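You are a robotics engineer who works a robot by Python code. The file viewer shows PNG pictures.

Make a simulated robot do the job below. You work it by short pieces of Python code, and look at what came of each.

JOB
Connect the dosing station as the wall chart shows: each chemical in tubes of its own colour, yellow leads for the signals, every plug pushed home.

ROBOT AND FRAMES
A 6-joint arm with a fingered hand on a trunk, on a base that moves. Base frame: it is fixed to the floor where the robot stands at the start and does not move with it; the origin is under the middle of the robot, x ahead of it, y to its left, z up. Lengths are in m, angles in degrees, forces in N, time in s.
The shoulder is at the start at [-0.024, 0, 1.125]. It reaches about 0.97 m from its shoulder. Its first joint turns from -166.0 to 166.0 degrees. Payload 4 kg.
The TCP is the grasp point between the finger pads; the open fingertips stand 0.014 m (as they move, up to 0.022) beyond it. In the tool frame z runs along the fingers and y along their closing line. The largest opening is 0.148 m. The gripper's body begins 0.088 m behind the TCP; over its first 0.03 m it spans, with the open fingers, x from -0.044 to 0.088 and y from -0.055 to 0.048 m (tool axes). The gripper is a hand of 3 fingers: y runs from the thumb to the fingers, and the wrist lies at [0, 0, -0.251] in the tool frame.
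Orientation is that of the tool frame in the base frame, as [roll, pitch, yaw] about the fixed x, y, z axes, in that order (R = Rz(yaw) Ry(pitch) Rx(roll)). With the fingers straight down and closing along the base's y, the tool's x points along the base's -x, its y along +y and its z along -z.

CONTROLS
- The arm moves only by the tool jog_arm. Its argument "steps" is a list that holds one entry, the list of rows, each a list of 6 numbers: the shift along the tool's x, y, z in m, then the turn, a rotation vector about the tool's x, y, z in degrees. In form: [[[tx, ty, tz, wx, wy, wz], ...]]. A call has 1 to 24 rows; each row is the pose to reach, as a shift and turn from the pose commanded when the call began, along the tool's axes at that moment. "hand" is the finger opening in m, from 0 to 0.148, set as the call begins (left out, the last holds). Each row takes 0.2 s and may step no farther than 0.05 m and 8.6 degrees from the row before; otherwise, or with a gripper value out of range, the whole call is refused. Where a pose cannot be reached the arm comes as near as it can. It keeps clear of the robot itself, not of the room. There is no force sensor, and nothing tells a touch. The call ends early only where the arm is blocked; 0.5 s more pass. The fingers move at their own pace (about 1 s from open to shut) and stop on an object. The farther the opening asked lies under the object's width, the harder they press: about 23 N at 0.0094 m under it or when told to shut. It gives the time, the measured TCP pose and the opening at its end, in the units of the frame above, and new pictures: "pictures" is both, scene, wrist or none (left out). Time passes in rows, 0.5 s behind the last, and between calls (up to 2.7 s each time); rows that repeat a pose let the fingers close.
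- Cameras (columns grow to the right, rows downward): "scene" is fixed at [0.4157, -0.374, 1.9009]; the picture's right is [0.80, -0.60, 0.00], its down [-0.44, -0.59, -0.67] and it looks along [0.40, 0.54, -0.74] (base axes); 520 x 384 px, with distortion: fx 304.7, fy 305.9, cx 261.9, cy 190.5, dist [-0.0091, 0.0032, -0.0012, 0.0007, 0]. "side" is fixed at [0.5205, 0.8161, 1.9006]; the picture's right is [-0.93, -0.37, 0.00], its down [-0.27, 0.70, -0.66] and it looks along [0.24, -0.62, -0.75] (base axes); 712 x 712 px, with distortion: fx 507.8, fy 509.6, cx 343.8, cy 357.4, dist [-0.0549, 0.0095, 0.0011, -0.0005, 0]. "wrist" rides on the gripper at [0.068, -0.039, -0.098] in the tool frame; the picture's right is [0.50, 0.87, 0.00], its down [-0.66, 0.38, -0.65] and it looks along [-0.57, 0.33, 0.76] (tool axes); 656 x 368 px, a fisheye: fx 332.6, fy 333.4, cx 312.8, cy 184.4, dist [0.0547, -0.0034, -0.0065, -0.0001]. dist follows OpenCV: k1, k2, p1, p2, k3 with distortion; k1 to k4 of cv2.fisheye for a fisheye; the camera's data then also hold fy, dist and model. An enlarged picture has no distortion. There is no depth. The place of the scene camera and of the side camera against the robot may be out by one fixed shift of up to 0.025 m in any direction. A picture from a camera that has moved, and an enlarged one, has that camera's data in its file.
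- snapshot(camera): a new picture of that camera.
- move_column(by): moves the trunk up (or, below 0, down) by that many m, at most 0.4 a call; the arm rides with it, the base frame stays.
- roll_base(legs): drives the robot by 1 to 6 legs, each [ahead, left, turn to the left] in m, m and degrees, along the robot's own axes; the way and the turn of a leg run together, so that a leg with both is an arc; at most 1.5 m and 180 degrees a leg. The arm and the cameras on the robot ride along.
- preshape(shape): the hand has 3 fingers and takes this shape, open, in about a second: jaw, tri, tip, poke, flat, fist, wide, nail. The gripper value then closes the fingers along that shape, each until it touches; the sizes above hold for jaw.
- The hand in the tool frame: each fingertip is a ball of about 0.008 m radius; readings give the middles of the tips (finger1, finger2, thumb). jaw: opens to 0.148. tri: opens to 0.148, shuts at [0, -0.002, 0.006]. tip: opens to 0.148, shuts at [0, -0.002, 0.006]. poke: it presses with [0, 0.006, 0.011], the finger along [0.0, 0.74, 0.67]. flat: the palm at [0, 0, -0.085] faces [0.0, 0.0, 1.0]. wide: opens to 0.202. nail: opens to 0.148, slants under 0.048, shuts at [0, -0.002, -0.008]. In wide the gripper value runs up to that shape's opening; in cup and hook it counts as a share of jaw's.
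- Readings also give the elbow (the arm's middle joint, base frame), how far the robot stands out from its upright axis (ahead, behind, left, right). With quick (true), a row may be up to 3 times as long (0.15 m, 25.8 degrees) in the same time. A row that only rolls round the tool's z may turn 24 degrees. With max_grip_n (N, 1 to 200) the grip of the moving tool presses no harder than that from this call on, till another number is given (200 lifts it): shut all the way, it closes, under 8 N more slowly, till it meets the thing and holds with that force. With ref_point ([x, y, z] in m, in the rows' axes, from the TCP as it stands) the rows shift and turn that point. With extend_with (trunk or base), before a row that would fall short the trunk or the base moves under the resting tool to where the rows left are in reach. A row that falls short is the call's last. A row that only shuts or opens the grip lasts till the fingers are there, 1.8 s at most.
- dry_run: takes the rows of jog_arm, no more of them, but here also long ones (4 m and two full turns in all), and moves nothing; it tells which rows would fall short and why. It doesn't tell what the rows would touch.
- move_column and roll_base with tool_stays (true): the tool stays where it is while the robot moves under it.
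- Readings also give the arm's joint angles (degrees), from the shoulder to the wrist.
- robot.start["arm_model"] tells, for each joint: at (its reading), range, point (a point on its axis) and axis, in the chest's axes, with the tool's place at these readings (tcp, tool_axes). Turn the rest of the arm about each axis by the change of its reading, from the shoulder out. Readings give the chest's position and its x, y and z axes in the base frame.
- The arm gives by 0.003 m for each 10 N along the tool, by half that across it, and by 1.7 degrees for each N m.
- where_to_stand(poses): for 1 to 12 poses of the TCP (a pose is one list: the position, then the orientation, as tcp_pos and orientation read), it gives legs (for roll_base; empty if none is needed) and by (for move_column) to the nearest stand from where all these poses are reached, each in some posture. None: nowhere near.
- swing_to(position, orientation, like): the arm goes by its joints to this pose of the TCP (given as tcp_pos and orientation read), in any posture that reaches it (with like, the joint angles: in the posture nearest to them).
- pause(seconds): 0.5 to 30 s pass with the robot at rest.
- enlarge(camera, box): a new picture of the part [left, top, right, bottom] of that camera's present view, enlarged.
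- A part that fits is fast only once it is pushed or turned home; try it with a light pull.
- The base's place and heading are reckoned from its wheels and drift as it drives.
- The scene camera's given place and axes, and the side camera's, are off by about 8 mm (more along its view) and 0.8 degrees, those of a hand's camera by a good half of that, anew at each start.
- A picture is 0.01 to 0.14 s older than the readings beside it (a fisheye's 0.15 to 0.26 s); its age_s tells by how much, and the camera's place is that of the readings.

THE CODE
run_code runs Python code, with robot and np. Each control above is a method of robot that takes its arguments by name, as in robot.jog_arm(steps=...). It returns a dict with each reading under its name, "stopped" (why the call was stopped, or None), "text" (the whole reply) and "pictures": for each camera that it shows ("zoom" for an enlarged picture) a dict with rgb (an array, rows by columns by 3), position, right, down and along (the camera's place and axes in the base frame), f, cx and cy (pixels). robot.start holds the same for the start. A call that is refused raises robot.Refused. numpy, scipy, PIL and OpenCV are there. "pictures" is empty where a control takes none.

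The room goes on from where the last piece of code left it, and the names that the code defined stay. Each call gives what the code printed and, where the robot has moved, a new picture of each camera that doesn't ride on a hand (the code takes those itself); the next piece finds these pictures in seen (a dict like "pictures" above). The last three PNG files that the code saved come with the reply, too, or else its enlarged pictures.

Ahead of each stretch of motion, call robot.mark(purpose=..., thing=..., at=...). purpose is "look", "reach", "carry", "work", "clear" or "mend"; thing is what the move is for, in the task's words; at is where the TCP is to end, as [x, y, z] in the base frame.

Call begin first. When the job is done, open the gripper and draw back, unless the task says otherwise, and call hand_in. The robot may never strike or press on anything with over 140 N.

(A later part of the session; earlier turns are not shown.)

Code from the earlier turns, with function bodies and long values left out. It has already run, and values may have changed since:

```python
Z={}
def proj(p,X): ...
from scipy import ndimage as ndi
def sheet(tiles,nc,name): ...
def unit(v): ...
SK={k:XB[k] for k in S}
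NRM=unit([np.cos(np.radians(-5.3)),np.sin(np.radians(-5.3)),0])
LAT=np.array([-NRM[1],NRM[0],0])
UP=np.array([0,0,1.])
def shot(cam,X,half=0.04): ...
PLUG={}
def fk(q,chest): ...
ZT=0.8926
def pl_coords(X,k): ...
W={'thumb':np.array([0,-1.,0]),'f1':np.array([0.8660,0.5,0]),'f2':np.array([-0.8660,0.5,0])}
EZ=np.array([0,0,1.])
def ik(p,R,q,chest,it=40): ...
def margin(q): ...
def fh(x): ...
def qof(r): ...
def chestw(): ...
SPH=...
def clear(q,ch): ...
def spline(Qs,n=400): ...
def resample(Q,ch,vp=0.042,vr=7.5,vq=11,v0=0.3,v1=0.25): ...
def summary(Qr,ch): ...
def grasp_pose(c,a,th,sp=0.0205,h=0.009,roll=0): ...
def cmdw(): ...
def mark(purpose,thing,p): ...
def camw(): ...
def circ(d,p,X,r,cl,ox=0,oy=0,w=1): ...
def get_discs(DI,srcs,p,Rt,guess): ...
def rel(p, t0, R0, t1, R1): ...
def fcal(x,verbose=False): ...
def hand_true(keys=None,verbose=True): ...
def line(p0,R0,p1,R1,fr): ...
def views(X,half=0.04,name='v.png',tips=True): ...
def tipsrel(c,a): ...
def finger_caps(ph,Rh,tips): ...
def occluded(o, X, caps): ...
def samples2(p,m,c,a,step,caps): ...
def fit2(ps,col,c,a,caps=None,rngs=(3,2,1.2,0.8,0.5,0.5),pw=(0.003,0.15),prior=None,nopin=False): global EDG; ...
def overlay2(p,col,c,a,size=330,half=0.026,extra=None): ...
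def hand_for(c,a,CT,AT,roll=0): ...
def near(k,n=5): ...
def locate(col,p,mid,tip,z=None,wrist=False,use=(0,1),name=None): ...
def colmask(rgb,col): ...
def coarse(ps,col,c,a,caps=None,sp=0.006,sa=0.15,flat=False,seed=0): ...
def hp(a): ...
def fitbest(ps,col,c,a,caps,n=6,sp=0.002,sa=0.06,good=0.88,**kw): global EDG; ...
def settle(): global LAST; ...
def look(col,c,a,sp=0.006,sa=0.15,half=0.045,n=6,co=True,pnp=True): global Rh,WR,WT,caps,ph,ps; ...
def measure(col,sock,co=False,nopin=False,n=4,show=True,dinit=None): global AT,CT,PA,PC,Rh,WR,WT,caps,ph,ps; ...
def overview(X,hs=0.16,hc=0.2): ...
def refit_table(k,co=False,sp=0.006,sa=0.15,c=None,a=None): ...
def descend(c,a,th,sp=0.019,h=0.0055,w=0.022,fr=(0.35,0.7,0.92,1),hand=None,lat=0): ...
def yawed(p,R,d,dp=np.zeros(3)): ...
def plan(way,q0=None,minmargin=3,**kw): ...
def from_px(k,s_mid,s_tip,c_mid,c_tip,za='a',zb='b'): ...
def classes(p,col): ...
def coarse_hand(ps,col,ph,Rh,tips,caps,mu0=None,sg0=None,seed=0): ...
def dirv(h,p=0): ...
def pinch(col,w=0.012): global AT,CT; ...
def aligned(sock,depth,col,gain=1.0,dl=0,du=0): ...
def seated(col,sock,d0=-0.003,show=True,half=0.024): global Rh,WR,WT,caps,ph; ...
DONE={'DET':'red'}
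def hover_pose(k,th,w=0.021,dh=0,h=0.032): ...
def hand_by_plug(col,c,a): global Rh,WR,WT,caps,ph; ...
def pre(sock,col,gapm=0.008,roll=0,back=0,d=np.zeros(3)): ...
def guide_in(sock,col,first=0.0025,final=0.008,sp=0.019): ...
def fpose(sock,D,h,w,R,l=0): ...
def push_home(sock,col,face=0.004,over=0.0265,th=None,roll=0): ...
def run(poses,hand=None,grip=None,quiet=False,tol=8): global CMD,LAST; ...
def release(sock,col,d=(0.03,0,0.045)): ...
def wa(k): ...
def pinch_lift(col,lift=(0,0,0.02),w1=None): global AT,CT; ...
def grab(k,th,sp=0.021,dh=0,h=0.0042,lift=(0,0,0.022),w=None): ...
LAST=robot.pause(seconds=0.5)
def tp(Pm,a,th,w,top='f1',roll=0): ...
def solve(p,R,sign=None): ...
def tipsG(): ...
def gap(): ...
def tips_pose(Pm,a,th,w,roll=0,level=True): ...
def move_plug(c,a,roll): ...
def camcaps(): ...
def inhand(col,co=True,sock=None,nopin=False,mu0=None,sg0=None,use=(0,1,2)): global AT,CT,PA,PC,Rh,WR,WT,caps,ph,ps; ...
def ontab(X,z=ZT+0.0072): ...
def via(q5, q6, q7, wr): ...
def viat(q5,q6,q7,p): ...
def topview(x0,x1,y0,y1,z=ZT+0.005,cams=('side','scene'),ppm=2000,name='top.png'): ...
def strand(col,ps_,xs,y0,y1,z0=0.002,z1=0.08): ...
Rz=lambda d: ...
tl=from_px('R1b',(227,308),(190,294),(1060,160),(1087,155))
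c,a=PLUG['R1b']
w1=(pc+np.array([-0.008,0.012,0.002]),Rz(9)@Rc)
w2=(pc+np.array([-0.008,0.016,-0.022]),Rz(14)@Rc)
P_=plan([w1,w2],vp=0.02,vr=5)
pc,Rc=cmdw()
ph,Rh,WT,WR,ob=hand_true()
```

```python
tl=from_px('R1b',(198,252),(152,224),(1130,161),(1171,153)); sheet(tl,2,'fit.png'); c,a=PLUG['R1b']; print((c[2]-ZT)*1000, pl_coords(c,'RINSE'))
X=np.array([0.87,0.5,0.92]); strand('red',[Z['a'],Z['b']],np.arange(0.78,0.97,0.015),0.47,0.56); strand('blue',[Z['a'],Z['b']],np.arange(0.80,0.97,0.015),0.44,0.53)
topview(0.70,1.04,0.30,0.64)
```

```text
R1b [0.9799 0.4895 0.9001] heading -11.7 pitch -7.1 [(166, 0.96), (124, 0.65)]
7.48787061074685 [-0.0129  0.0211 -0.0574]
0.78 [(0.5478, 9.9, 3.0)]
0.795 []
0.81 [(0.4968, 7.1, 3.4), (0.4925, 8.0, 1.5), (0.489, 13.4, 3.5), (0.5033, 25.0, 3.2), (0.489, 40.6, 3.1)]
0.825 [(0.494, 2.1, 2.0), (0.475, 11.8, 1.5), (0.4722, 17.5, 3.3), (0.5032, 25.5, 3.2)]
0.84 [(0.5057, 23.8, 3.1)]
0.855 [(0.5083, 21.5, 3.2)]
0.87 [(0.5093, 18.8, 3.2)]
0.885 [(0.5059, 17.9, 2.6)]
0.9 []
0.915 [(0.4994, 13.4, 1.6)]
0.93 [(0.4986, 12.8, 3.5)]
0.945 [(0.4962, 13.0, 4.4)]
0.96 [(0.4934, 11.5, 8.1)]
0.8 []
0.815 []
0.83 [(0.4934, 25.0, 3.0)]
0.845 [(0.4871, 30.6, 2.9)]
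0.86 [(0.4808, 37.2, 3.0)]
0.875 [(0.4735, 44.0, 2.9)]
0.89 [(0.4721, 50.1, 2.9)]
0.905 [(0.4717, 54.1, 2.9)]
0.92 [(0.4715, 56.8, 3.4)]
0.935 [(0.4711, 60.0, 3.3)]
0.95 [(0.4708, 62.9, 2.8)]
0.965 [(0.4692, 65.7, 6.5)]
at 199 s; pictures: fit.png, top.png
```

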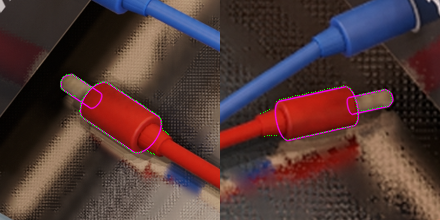

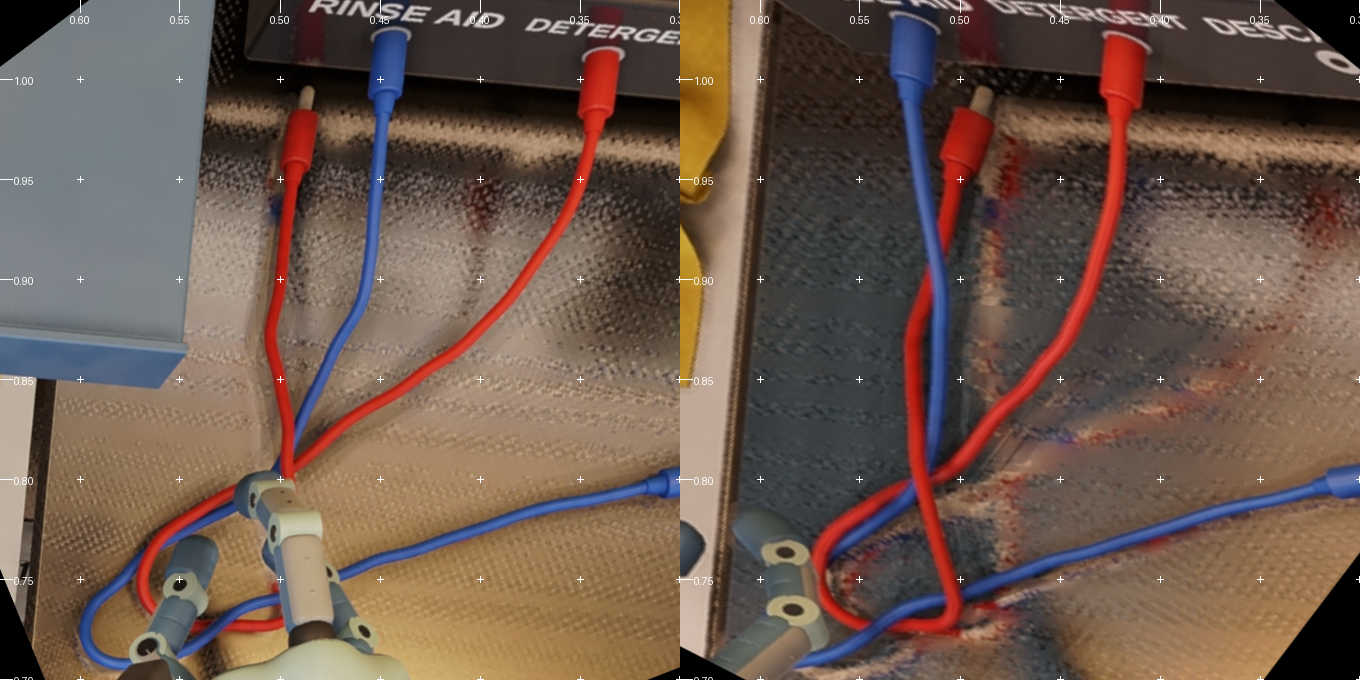

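```python
BL=np.array([(0.83,0.4934,25),(0.845,0.4871,30.6),(0.86,0.4808,37.2),(0.875,0.4735,44),(0.89,0.4721,50.1),(0.905,0.4717,54.1),(0.92,0.4715,56.8),(0.935,0.4711,60),(0.95,0.4708,62.9),(0.965,0.469,65)]); BL[:,2]=ZT+BL[:,2]/1000
BL=np.array([np.interp(np.linspace(0,9,60),np.arange(10),BL[:,j]) for j in range(3)]).T
def segd(Pts,A,B): t=np.clip((Pts-A)@(B-A)/((B-A)@(B-A)),0,1); return np.linalg.norm(Pts-A-t[:,None]*(B-A),axis=1)
def nomtips(w): r=0.008+w/2; return [W['f1']*r+0.006*EZ,W['f2']*r+0.006*EZ,W['thumb']*r+0.006*EZ]
Pm=np.array([0.9385,0.4973,ZT+0.0095])
for hd in (-25,-35,-45):
    for th in (42,50):
        p,R=tips_pose(Pm,dirv(hd),th,0.006); o=[]
        for dz in (0,0.015,0.03,0.045):
            cp=finger_caps(p+[0,0,dz],R,nomtips(0.016)); ds=[segd(BL,A,B).min()-r-0.0034 for A,B,r in cp]; o.append((round(min(ds)*1000,1),int(np.argmin(ds))))
        q=solve(p,R); print(hd,th,o,clear(q,chestw()),np.degrees(q).round(),[((x-[0,0,ZT])*1000).round() for x in finger_caps(p,R,nomtips(0.016))[4][:2]])
```

```text
-25 42 [(np.float64(-7.3), 5), (np.float64(-11.7), 5), (np.float64(-9.7), 4), (np.float64(-9.2), 4)] (np.float64(0.003978320205234531), 'shelf7') [-33.  53.  69. 118. -45. -20.] [array([911., 478.,  11.]), array([880., 478.,  30.])]
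-25 50 [(np.float64(-6.0), 5), (np.float64(-9.4), 5), (np.float64(-9.3), 4), (np.float64(-9.2), 4)] (np.float64(0.010870221065829137), 'table0') [-35.  53.  73. 104. -47.  -6.] [array([911., 478.,   9.]), array([878., 479.,  24.])]
-35 42 [(np.float64(0.7), 5), (np.float64(-1.8), 5), (np.float64(-2.2), 4), (np.float64(-4.1), 4)] (np.float64(-0.02237769041314356), 'shelf7') [-35.  57.  60. 124. -55. -18.] [array([908., 483.,  11.]), array([878., 488.,  30.])]
-35 50 [(np.float64(3.0), 5), (np.float64(-1.6), 5), (np.float64(-0.9), 4), (np.float64(-4.2), 4)] (np.float64(-0.00671998012890819), 'shelf7') [-36.  58.  62. 113. -57.  -8.] [array([908., 483.,   9.]), array([876., 489.,  24.])]
-45 42 [(np.float64(-0.2), 1), (np.float64(-3.1), 1), (np.float64(-2.2), 0), (np.float64(0.5), 0)] (np.float64(-0.04760752424146534), 'shelf7') [-35.  63.  47. 129. -66. -17.] [array([906., 488.,  11.]), array([877., 499.,  30.])]
-45 50 [(np.float64(3.6), 1), (np.float64(-0.1), 1), (np.float64(0.2), 0), (np.float64(1.3), 4)] (np.float64(-0.029129260984671466), 'shelf7') [-37.  65.  48. 119. -68. -10.] [array([906., 488.,   9.]), array([875., 500.,  24.])]
at 199 s; pictures: none, as the robot has not moved
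```

```python
pg,Rg_=tips_pose(Pm,dirv(-31),50,0.006); pc,Rc=cmdw(); phov=pg+np.array([-0.004,0.007,0.03])
P_=plan([(np.array([0.86,0.54,0.975]),line(pc,Rc,pg,Rg_,[0.65])[0][1]),(phov,Rg_)],vp=0.036)
mark('reach','red tube just behind its second plug',phov); run(P_,hand=0.019)
```

```text
rows 8 min clear -0.02 shelf8 at 4 margin 27 min|q6| 50 end q [-37.  53.  67. 112. -54. -10.]
t 201.0 err [ 0.9  1.3 -0.8] [-0.3 -0.4  0. ] w 0.0181 tips [[14.6, 7.5, 5.7], [-15.1, 8.8, 6.1], [0.0, -17.2, 5.4]] q [-37.  54.  67. 111. -54.  -9.]
at 201 s; pictures: scene, side
```

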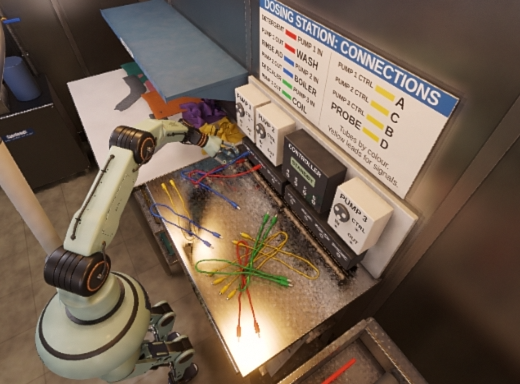

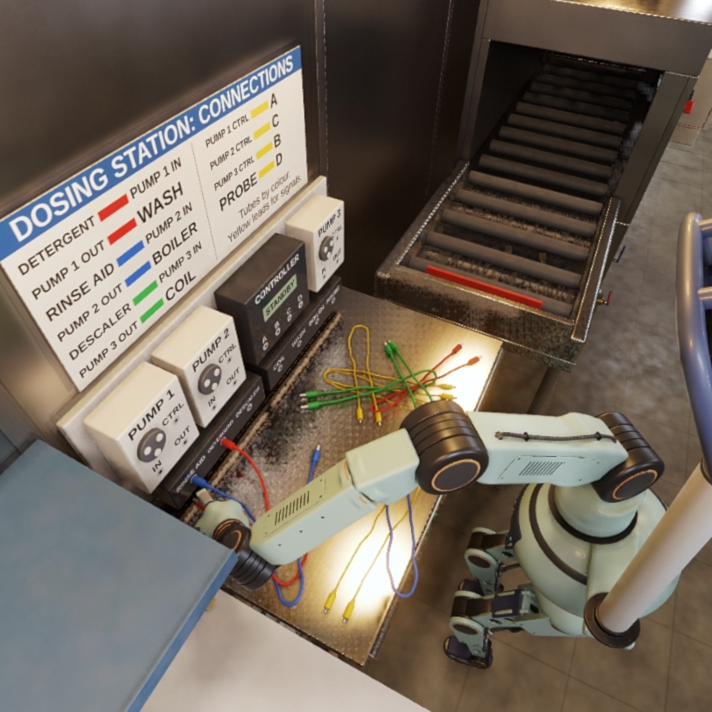

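```python
c,a=look('red',*PLUG['R1b'],co=False); print('true-cmd',((ph-cmdw()[0])*1000).round(1)); overview(np.array([0.91,0.5,0.93]),0.15,0.15)
```

```text
plug [0.9801 0.4896 0.8999] heading -11.7 pitch -7.4 [(148, 0.75), (124, 0.69), (78, 0.85)] socks ['P2OUT', 'DESC', 'A', 'B', 'COIL', 'WASH']
f1 over table 55.5 along -40.0 lat 1.4 up 43.4 dist 43.5
f2 over table 36.0 along -57.5 lat -8.4 up 21.5 dist 23.1
th over table 36.5 along -48.1 lat 20.1 up 23.2 dist 30.7
true-cmd [ 0.1  0.1 -0.9]
at 201 s; pictures: fit.png, v.png
```

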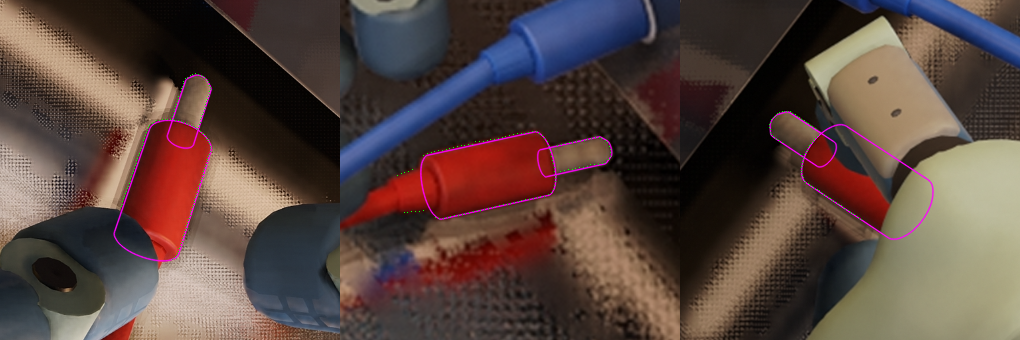

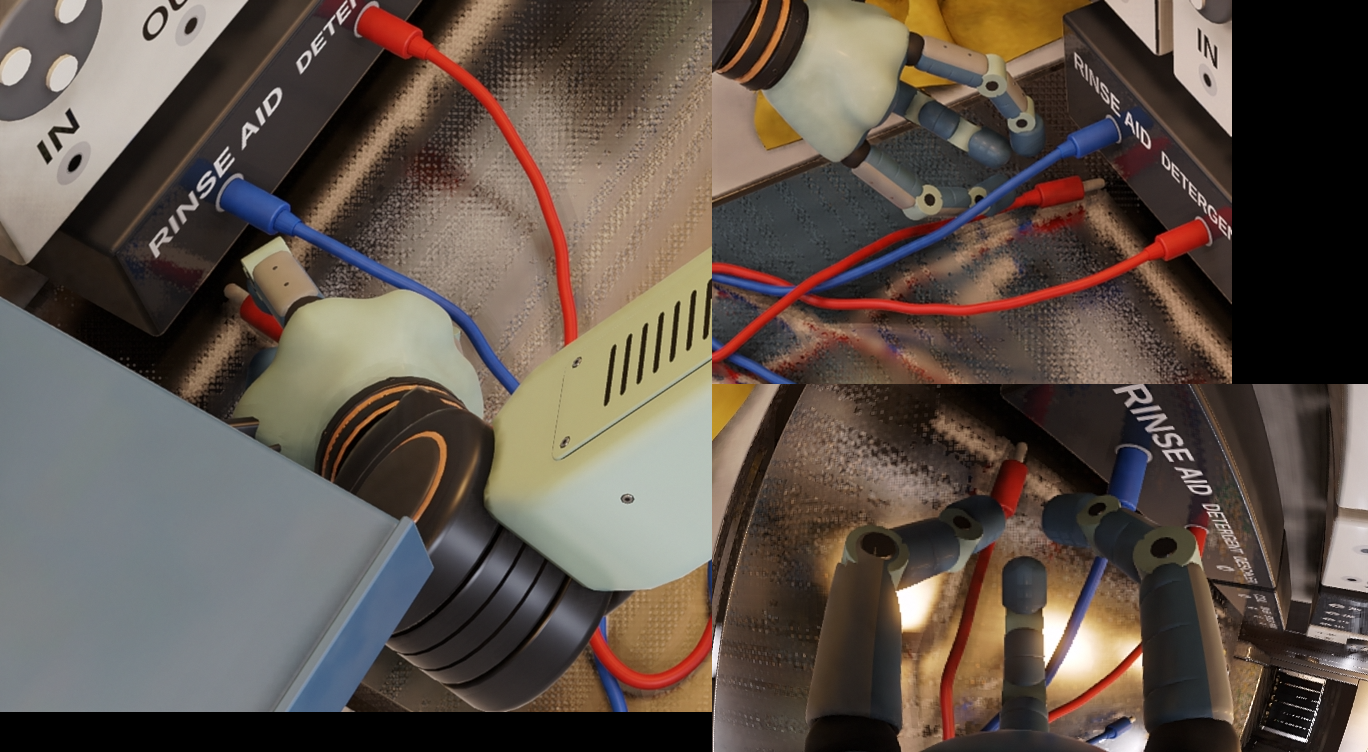

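```python
pc,Rc=cmdw(); p1=pg-(ph-pc)+np.array([0.0015,0,-0.0005])
run([(pc+(p1-pc)*np.array([fx,fx,fz]),Rg_) for fx,fz in ((0.6,0.3),(0.95,0.65),(1,0.9),(1,1))])
run([cmdw()]*3,hand=0.002,grip=10)
CT=np.array([0,-0.022,0.038]); AT=unit([0,-np.cos(np.radians(50)),np.sin(np.radians(50))])
```

```text
t 202.3 err [0.7 1.9 1.8] [-0.1 -0.5  0.2] w 0.019 tips [[14.6, 7.5, 5.7], [-15.1, 8.8, 6.1], [-0.3, -16.6, 7.0]] q [-36.  56.  67. 109. -53.  -7.]
t 203.4 err [0.7 1.1 0.7] [-0.2 -0.5  0.1] w 0.006 tips [[12.0, 7.1, 6.2], [-8.0, 4.5, 8.4], [0.4, -13.1, 6.1]] q [-36.  56.  67. 109. -53.  -7.]
at 203 s; pictures: scene, side
```

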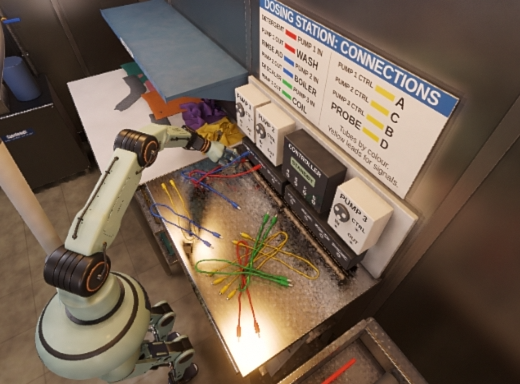

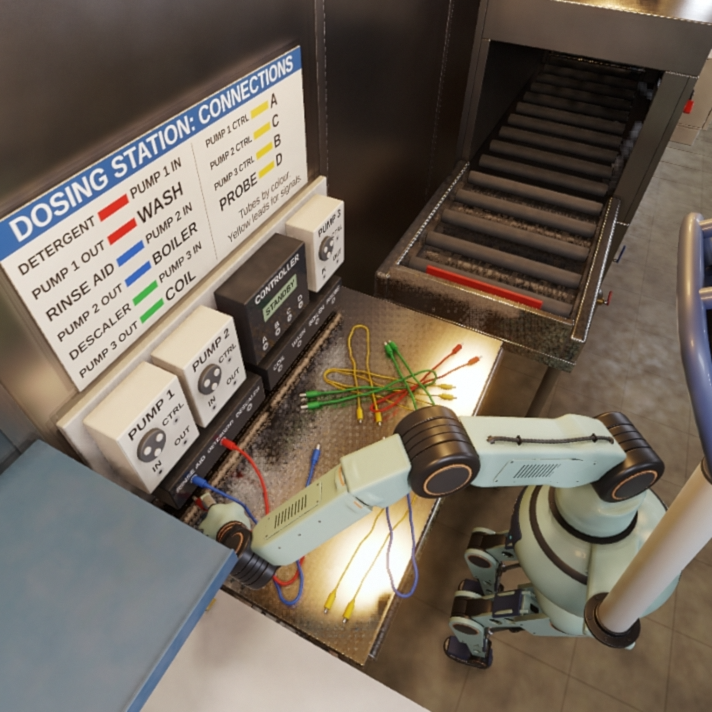

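```python
inhand('red',mu0=[0.041,0.001,0,55,0],sg0=[0.005,0.003,0.002,10,14])
```

```text
t 203.4 w 0.006 gap 19.6 tilt 58.1 side -14.5 | (along,left,up) R,L,top [[-44.2, -10.5, -3.3], [-42.0, 9.0, -3.4], [-34.5, -5.0, 13.6]] [(127, 0.58), (110, 0.78), (107, 0.81)] socks 5 [0.9838 0.4868 0.8998] heading -16.3 pitch -7.4
at 204 s; pictures: fit.png
```

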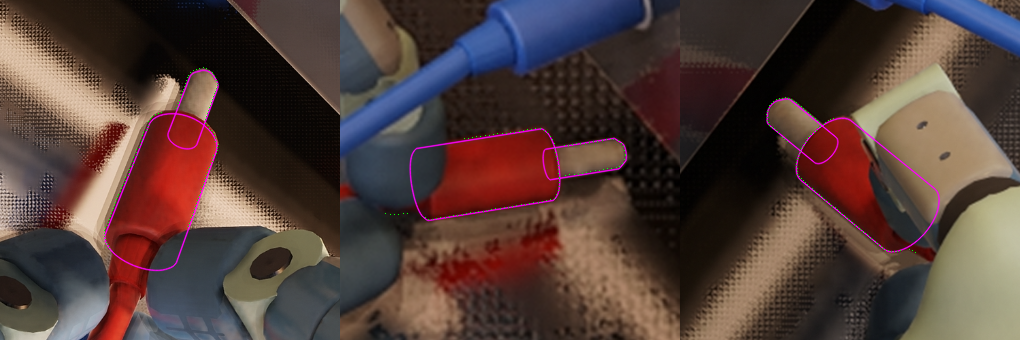

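```python
pc,Rc=cmdw()
w1=(pc+np.array([-0.024,0.012,0.008]),Rz(4)@Rc); w2=(pc+np.array([-0.045,0.022,0.04]),Rz(10)@Rc); w3=move_plug(np.array([0.945,0.515,0.995]),dirv(-3,0),10)
P_=plan([w1,w2,w3],vp=0.024,vr=5.5); mark('carry','second plug of the red tube, to PUMP 1 IN',w3[0]); run(P_)
```

```text
rows 7 min clear -0.015 shelf8 at 3 margin 54 min|q6| 42 end q [-38.  38.  93.  86. -42.  15.]
t 205.6 err [ 1.6  0.6 -0.4] [-0.1 -0.1 -0.2] w 0.0059 tips [[7.4, 4.3, 4.0], [-6.0, 4.9, 6.5], [0.6, -12.5, 4.2]] q [-38.  38.  92.  86. -42.  15.]
at 206 s; pictures: scene, side
```

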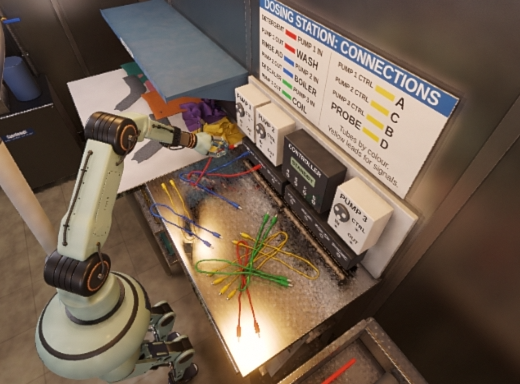

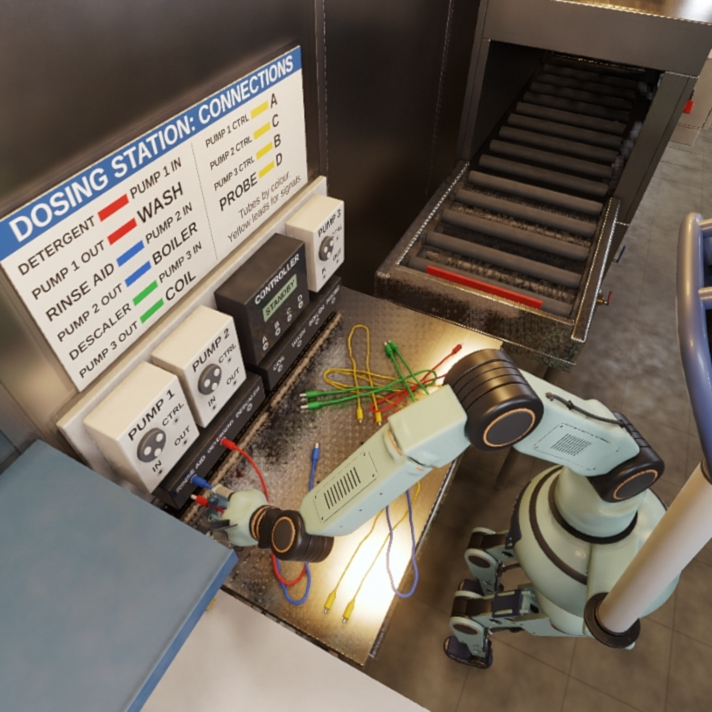

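```python
inhand('red',mu0=[0.042,-0.002,0,55,-10],sg0=[0.004,0.003,0.002,12,10]); overview(np.array([0.88,0.5,0.97]),0.2,0.2)
```

```text
t 205.6 w 0.0059 gap 18.8 tilt 68.2 side -9.5 | (along,left,up) R,L,top [[-43.8, -9.9, -2.1], [-44.0, 8.7, -4.0], [-40.8, -3.1, 9.3]] [(108, 0.19), (98, 0.93), (142, 0.79)] socks 11 [0.9448 0.5124 0.9874] heading -6.1 pitch -10.8
at 206 s; pictures: fit.png, v.png
```

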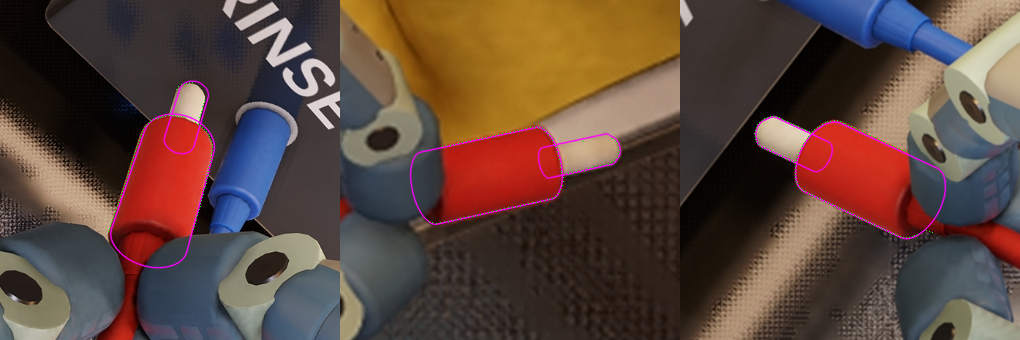

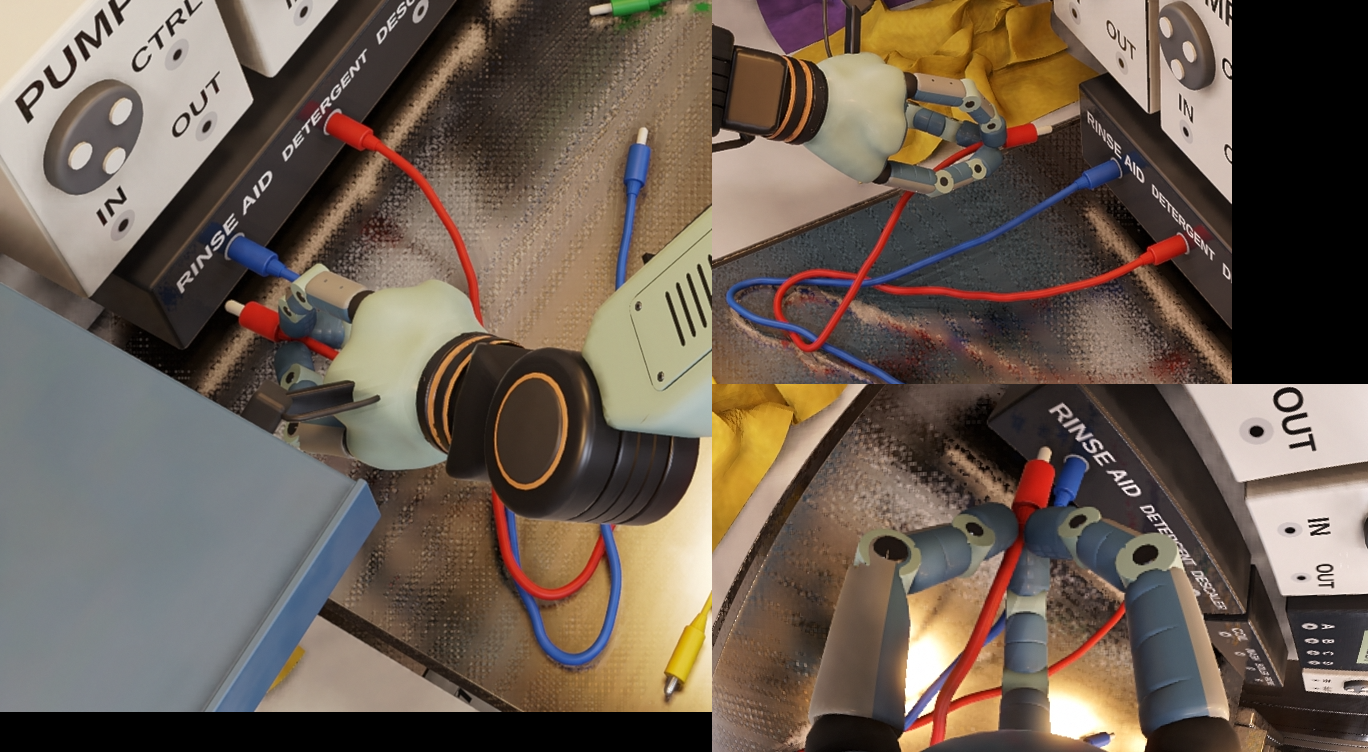

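```python
w4=pre('P1IN','red',gapm=0.010,roll=15); pc,Rc=cmdw()
w3=move_plug(np.array([0.955,0.522,1.05]),dirv(-5.5,-3),13)
P_=plan([w3,w4],vp=0.026,vr=5.5); run(P_)
```

```text
rows 5 min clear -0.011 shelf8 at 3 margin 54 min|q6| 43 end q [-39.  35.  91.  77. -46.  22.]
t 206.9 err [-0.1  1.5 -0.2] [-0.4 -0.2 -0.1] w 0.0059 tips [[7.4, 4.3, 4.0], [-6.0, 4.9, 6.5], [0.6, -12.5, 4.2]] q [-39.  35.  91.  77. -46.  21.]
at 207 s; pictures: scene, side
```

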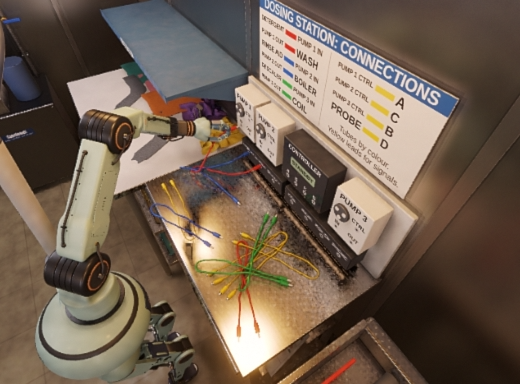

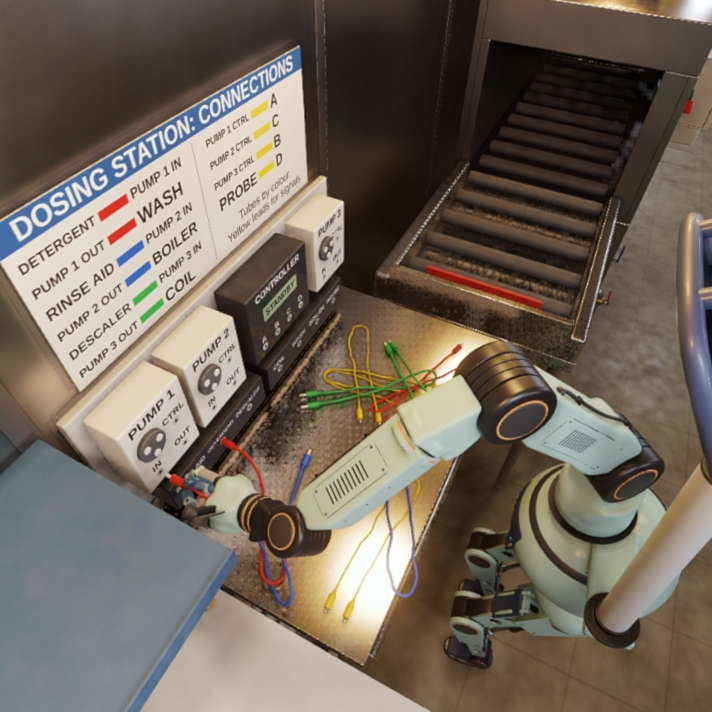

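```python
inhand('red',sock='P1IN',mu0=[0.043,-0.003,0,66,-9],sg0=[0.003,0.003,0.002,10,8])
```

```text
t 206.9 w 0.0059 gap 18.8 tilt 68.4 side -8.3 | (along,left,up) R,L,top [[-43.3, -9.8, -1.7], [-43.9, 8.8, -3.6], [-40.4, -3.0, 9.7]] [(124, 0.92), (119, 0.94), (155, 0.79)] socks 12 [0.9698 0.5238 1.0714] heading -6.6 pitch -0.3
  tip (depth,left,up) [-10.17  -1.11  -1.04] face [-26.09  -0.76  -0.95] yaw -1.3 pitch -0.3 hand-cmd [ 0.7  0.4 -0.9]
at 207 s; pictures: fit.png
```

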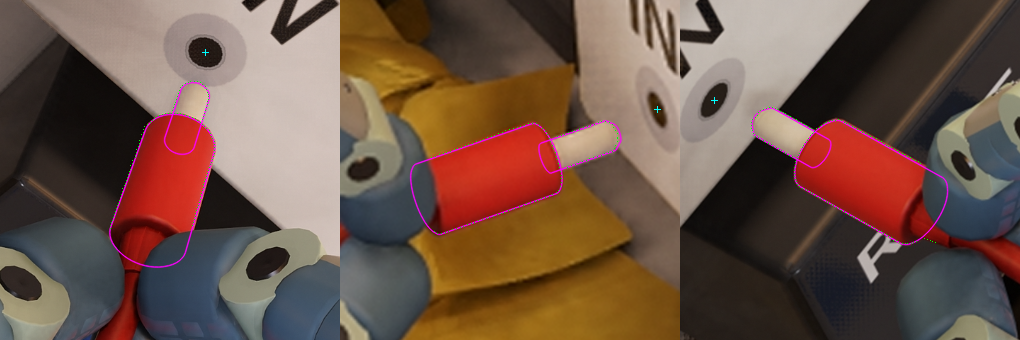

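```python
way=[aligned('P1IN',d,'red') for d in (-0.007,-0.004,-0.001,0.003,0.007,0.011)]
mark('work','plug of the red tube into PUMP 1 IN',way[-1][0]); run(way)
```

```text
t 208.9 err [-2.6  2.7 -0.2] [-0.1  0.  -0. ] w 0.0062 tips [[7.4, 4.3, 4.0], [-6.0, 4.9, 6.5], [0.6, -12.5, 4.2]] q [-37.  36.  88.  76. -43.  20.]
at 209 s; pictures: scene, side
```

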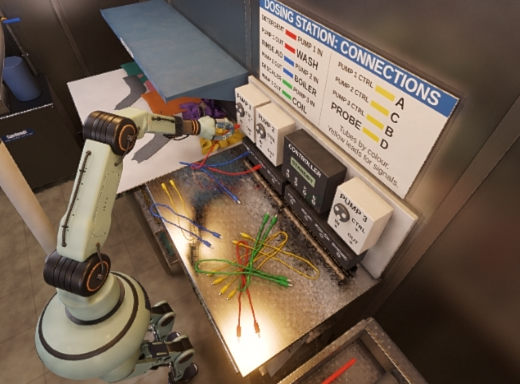

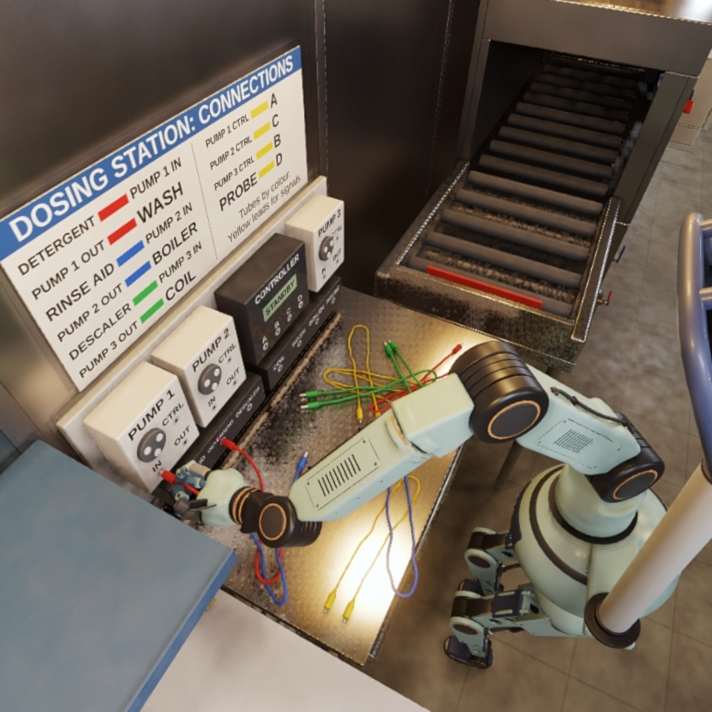

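```python
inhand('red',sock='P1IN',co=False,nopin=True)
```

```text
t 208.9 w 0.0062 gap 18.8 tilt 68.2 side -7.8 | (along,left,up) R,L,top [[-43.2, -10.0, -1.3], [-44.0, 8.6, -3.2], [-40.4, -3.1, 10.1]] [(73, 0.66), (88, 0.97), (116, 0.97)] socks 9 [0.9875 0.523  1.0727] heading -5.8 pitch -0.1
  tip (depth,left,up) [ 7.61 -0.09  0.26] face [-8.31  0.04  0.3 ] yaw -0.5 pitch -0.1 hand-cmd [-2.7  0.5 -0.2]
at 209 s; pictures: fit.png
```

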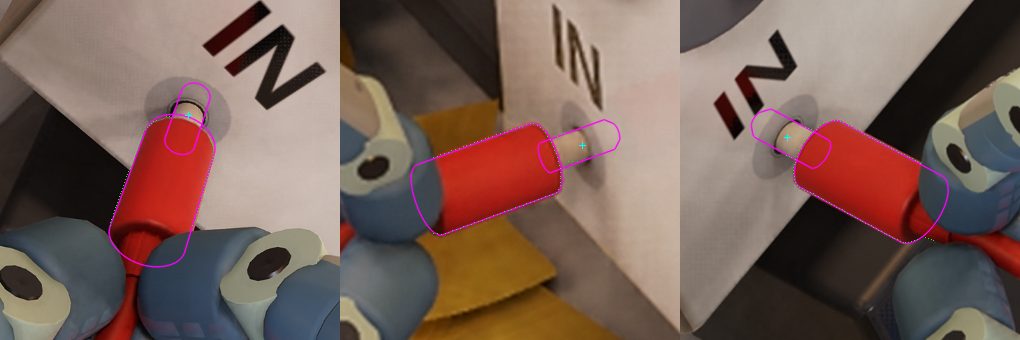

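```python
pc,Rc=cmdw(); P0=pc.copy()
run([(pc+NRM*d+UP*(-0.1*d),Rc) for d in (0.002,0.006,0.010,0.014,0.017)],grip=20)
```

```text
t 210.2 err [-6.8  3.   1.4] [-0.  -0.   0.1] w 0.0071 tips [[7.4, 4.3, 4.0], [-5.8, 4.8, 5.7], [0.0, -10.7, 4.8]] q [-36.  38.  85.  77. -42.  19.]
at 210 s; pictures: scene, side
```

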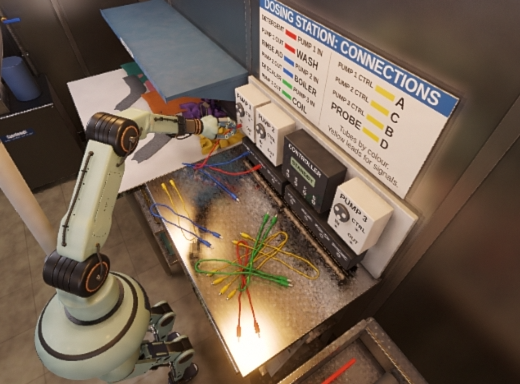

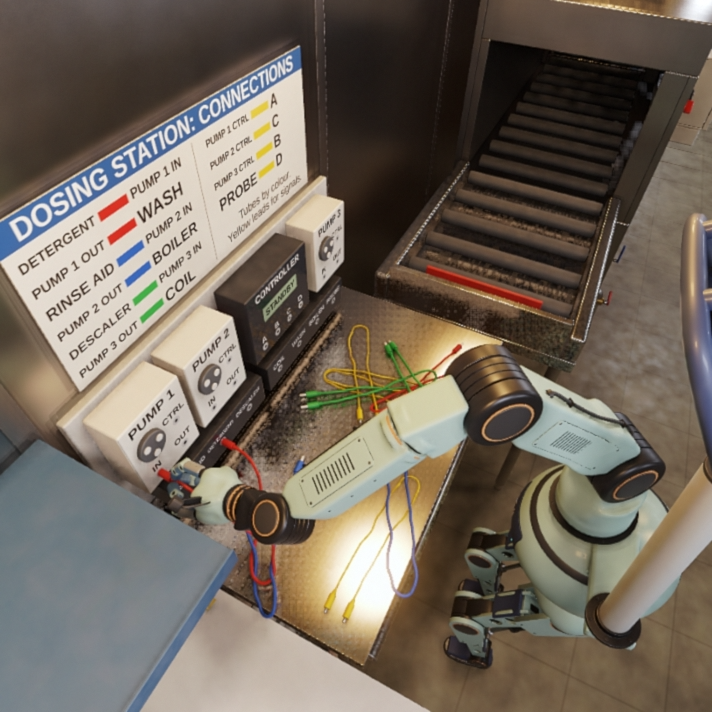

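```python
inhand('red',sock='P1IN',nopin=True,mu0=[0.041,-0.002,0,66,-8],sg0=[0.004,0.003,0.002,6,6])
```

```text
t 210.2 w 0.0071 gap 16.6 tilt 66.1 side -7.0 | (along,left,up) R,L,top [[-40.7, -9.5, -0.9], [-40.6, 6.9, -3.0], [-36.9, -2.9, 10.0]] [(86, 0.92), (77, 0.97), (97, 0.82)] socks 7 [0.9963 0.5223 1.0723] heading -7.0 pitch 1.6
  tip (depth,left,up) [16.42 -0.32  0.36] face [ 0.51  0.15 -0.07] yaw -1.7 pitch 1.6 hand-cmd [-7.7  1.7  0. ]
at 210 s; pictures: fit.png
```

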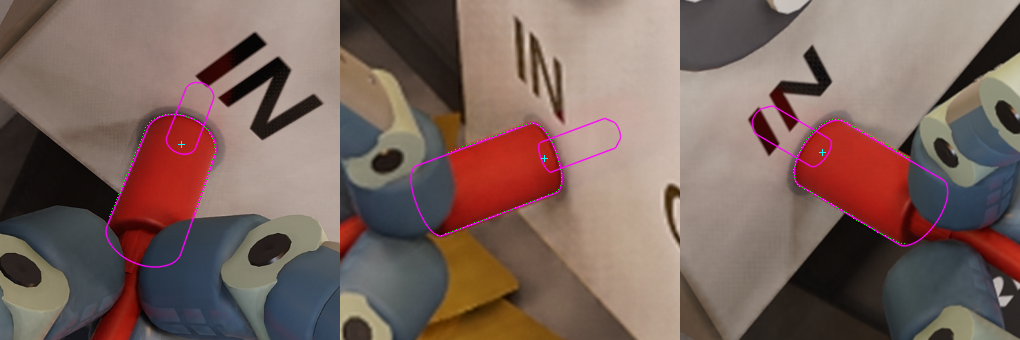

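```python
pc,Rc=cmdw(); mark('work','light pull on the plug in PUMP 1 IN',pc-NRM*0.0098)
run([(pc-NRM*d+UP*(0.12*d),Rc) for d in (0.004,0.008,0.0098)],grip=10)
pc,Rc=cmdw(); v=-NRM*0.025-LAT*0.03+UP*0.045; mark('clear','plug of the red tube in PUMP 1 IN',pc+v)
run([(pc+d,Rc) for d in (v*0.01,UP*0.004-LAT*0.001,UP*0.018-LAT*0.006-NRM*0.005,v*0.75,v)],hand=0.024)
```

```text
t 210.9 err [ 1.   1.6 -0.3] [-0. -0. -0.] w 0.0069 tips [[8.2, 4.0, 4.1], [-5.4, 5.4, 7.3], [0.0, -10.7, 4.8]] q [-36.  37.  86.  76. -43.  20.]
t 212.9 err [-1.1  2.9 -0.2] [-0.  -0.   0.2] w 0.025 tips [[17.9, 9.7, 5.5], [-17.6, 9.3, 7.1], [0.0, -20.1, 6.3]] q [-36.  28.  94.  77. -42.  19.]
at 213 s; pictures: scene, side
```

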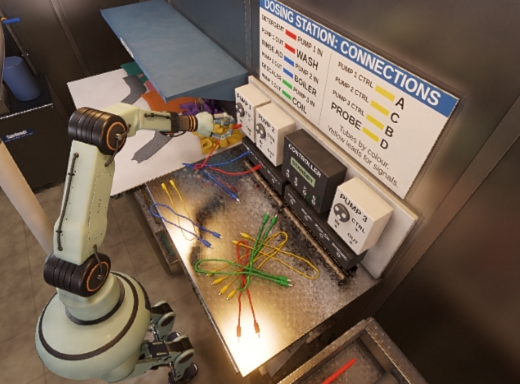

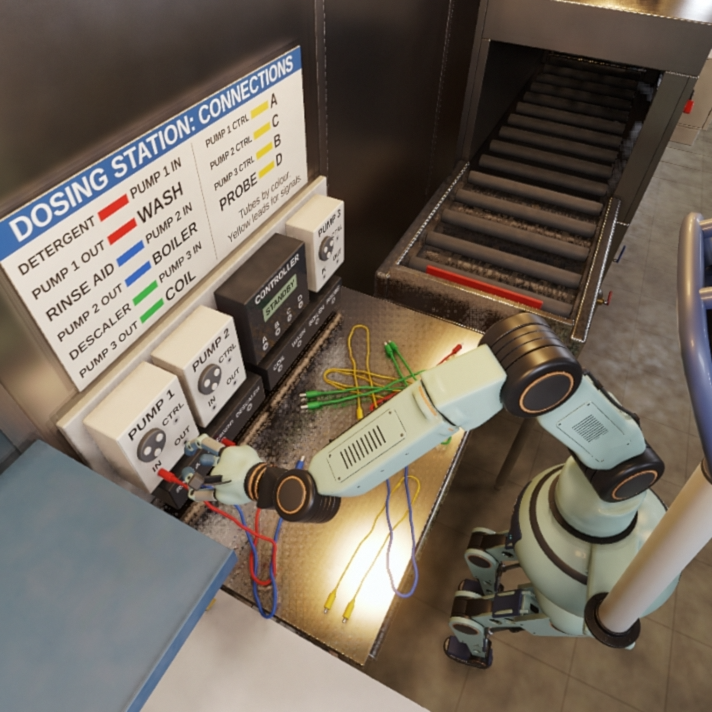

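```python
seated('red','P1IN',0); overview(np.array([0.84,0.42,0.93]),0.24,0.26)
```

```text
P1IN face [ 0.48  0.08 -0.01] yaw -0.4 pitch 0.8 [(124, 0.78), (101, 0.98), (137, 0.91)]
at 213 s; pictures: seat.png, v.png
```

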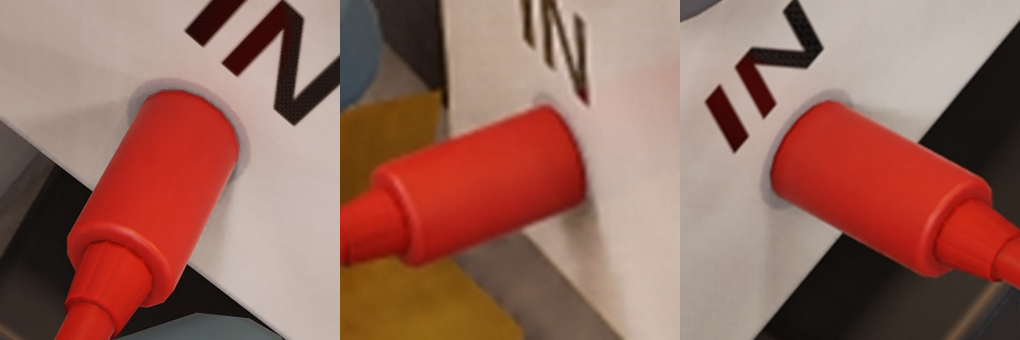

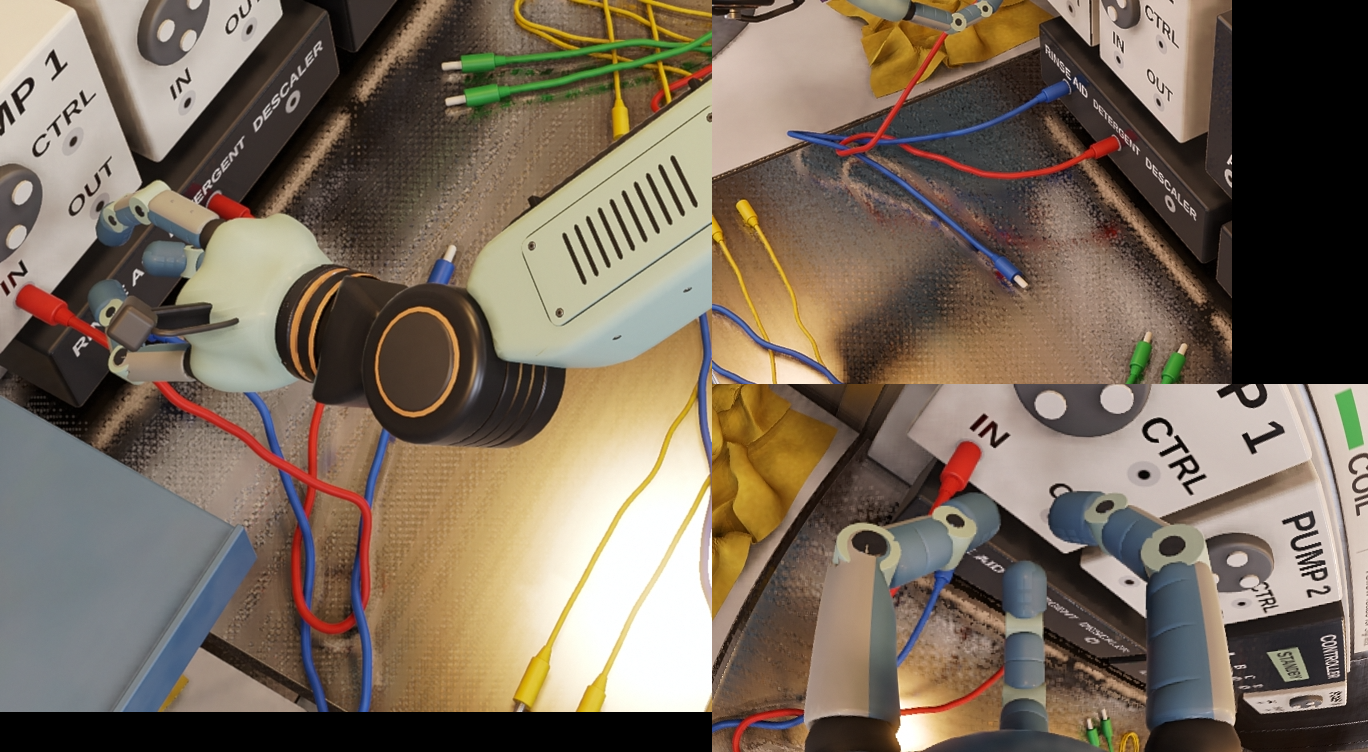

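```python
DONE['P1IN']='R1b'
tl=from_px('B1b',(441,273),(452,246),(1010,273),(1026,287)); sheet(tl,2,'fit.png'); c,a=PLUG['B1b']; print((c[2]-ZT)*1000)
def tube_at(col,c,a,ss,ps_=None,rng=0.012):
    """centre of the lead at distances ss behind the plug's face, from two views"""
    ps_=ps_ or [shot('side',c-0.05*a,0.07),shot('scene',c-0.05*a,0.07)]; l=unit(np.cross(UP,a)); ah=unit(a*[1,1,0]); out=[]
    DT=[ndi.distance_transform_edt(classes(p,col)[0])/(p['f']/np.linalg.norm(c-p['position']))*1000 for p in ps_]
    for s in ss:
        B=c-s*a; ll,zz=np.meshgrid(np.arange(-rng,rng,0.0003),np.arange(0.002,0.035,0.0003)); Pt=B+ll.ravel()[:,None]*l; Pt[:,2]=ZT+zz.ravel()
        v=np.min([ndi.map_coordinates(D,proj(p,Pt)[:,::-1].T,order=1) for D,p in zip(DT,ps_)],0); m=v>max(v.max()*0.75,0.5)
        if m.any(): out.append(Pt[m].mean(0)); print('s %.0f left %.1f h %.1f r %.1f'%(s*1000,ll.ravel()[m].mean()*1000,zz.ravel()[m].mean()*1000,v.max()),end=' | ')
        else: out.append(None)
    print(); return out
tube_at('blue',c,a,[0.03,0.04,0.045,0.055,0.07,0.09]); topview(0.66,1.0,0.25,0.62)
```

```text
B1b [0.8237 0.3223 0.8999] heading -86.2 pitch 0.3 [(24, 1.0), (116, 0.8)]
7.26270687319408
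at 213 s; pictures: fit.png, top.png
```

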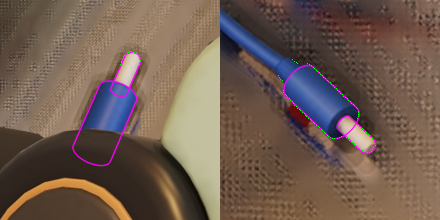

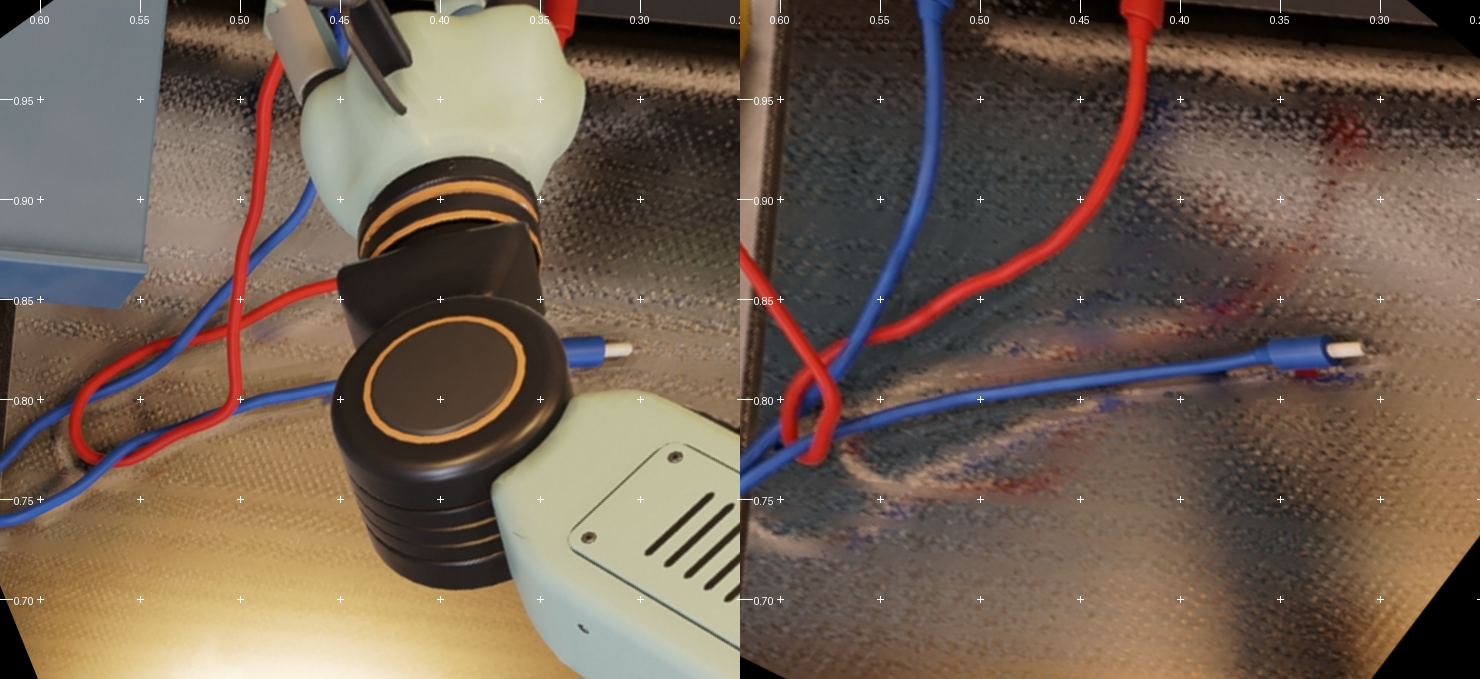

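```python
def clear(q,ch):
    t,R,pts,axs=fk(q,ch); Cs=[(t+R@np.array(c),r) for c,r in SPH]+[(pts[4]+(pts[3]-pts[4])*f,0.07) for f in (0.35,0.7,1.0)]
    best=(9,'')
    for i,(c,r) in enumerate(Cs):
        d=(SK['A']-c)@NRM
        def box(lo,hi): return np.linalg.norm(np.maximum(0,np.maximum(np.array(lo)-c,c-np.array(hi))))
        ds={'table':c[2]-ZT+(0.012 if i<4 else 0) if c[0]>0.4 else 1,'panel':np.hypot(max(d,0),max(0,c[2]-1.22)) if d>0 or c[2]>1.22 else d,'wall':d+0.07,'shelf':min(box([0.745,0.615,1.205],[1.2,1.6,1.25]),box([0.85,0.66,1.08],[1.2,1.6,1.25]))}
        for k,v in ds.items():
            if v-r<best[0]: best=(v-r,k+str(i))
    return best
def plan(way,q0=None,minmargin=3,minclear=-0.003,**kw):
    ch=chestw(); q=ik(*cmdw(),qof(LAST),ch)[0] if q0 is None else q0; Qs=[q]
    for w in way:
        if isinstance(w,tuple):
            qq=solve(*w)
            if qq is None: raise Exception('no ik')
            q=qq
        else: q=w
        Qs.append(q)
    Qr=resample(spline(Qs),ch,**kw); summary(Qr,ch)
    if min(margin(q) for q in Qr)<min(minmargin,margin(Qs[0])-0.2): raise Exception('joint limit')
    if min(clear(q,ch)[0] for q in Qr)<minclear: raise Exception('clearance')
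    return [fk(q,ch)[:2] for q in Qr]
def tube_pose(k,th=47,dh=0,s=0.045,h=0.006,Pm=None,roll=0):
    c,a=PLUG[k]; Pm=(c-s*a if Pm is None else Pm).copy(); Pm[2]=ZT+h; return tips_pose(Pm,Rz(dh)@a,th,0.005,roll)
ph_,Rh_=tube_pose('B1b',dh=14,h=0.038); pc,Rc=cmdw()
w1=(np.array([0.875,0.43,1.10]),line(pc,Rc,ph_,Rh_,[0.25])[0][1]); w2=(np.array([0.825,0.365,1.0]),line(pc,Rc,ph_,Rh_,[0.8])[0][1])
P_=plan([w1,w2,(ph_,Rh_)]); mark('reach','blue tube just behind its second plug',ph_); run(P_,hand=0.019)
```

```text
rows 10 min clear 0.019 shelf7 at 5 margin 36 min|q6| 44 end q [-33.  46.  79. 128. -73.  12.]
t 215.3 err [1.6 0.7 1.5] [-0.2 -0.  -0.2] w 0.0201 tips [[15.1, 8.9, 6.0], [-14.5, 8.5, 5.9], [0.1, -17.4, 5.5]] q [-33.  47.  79. 128. -74.  12.]
at 215 s; pictures: scene, side
```

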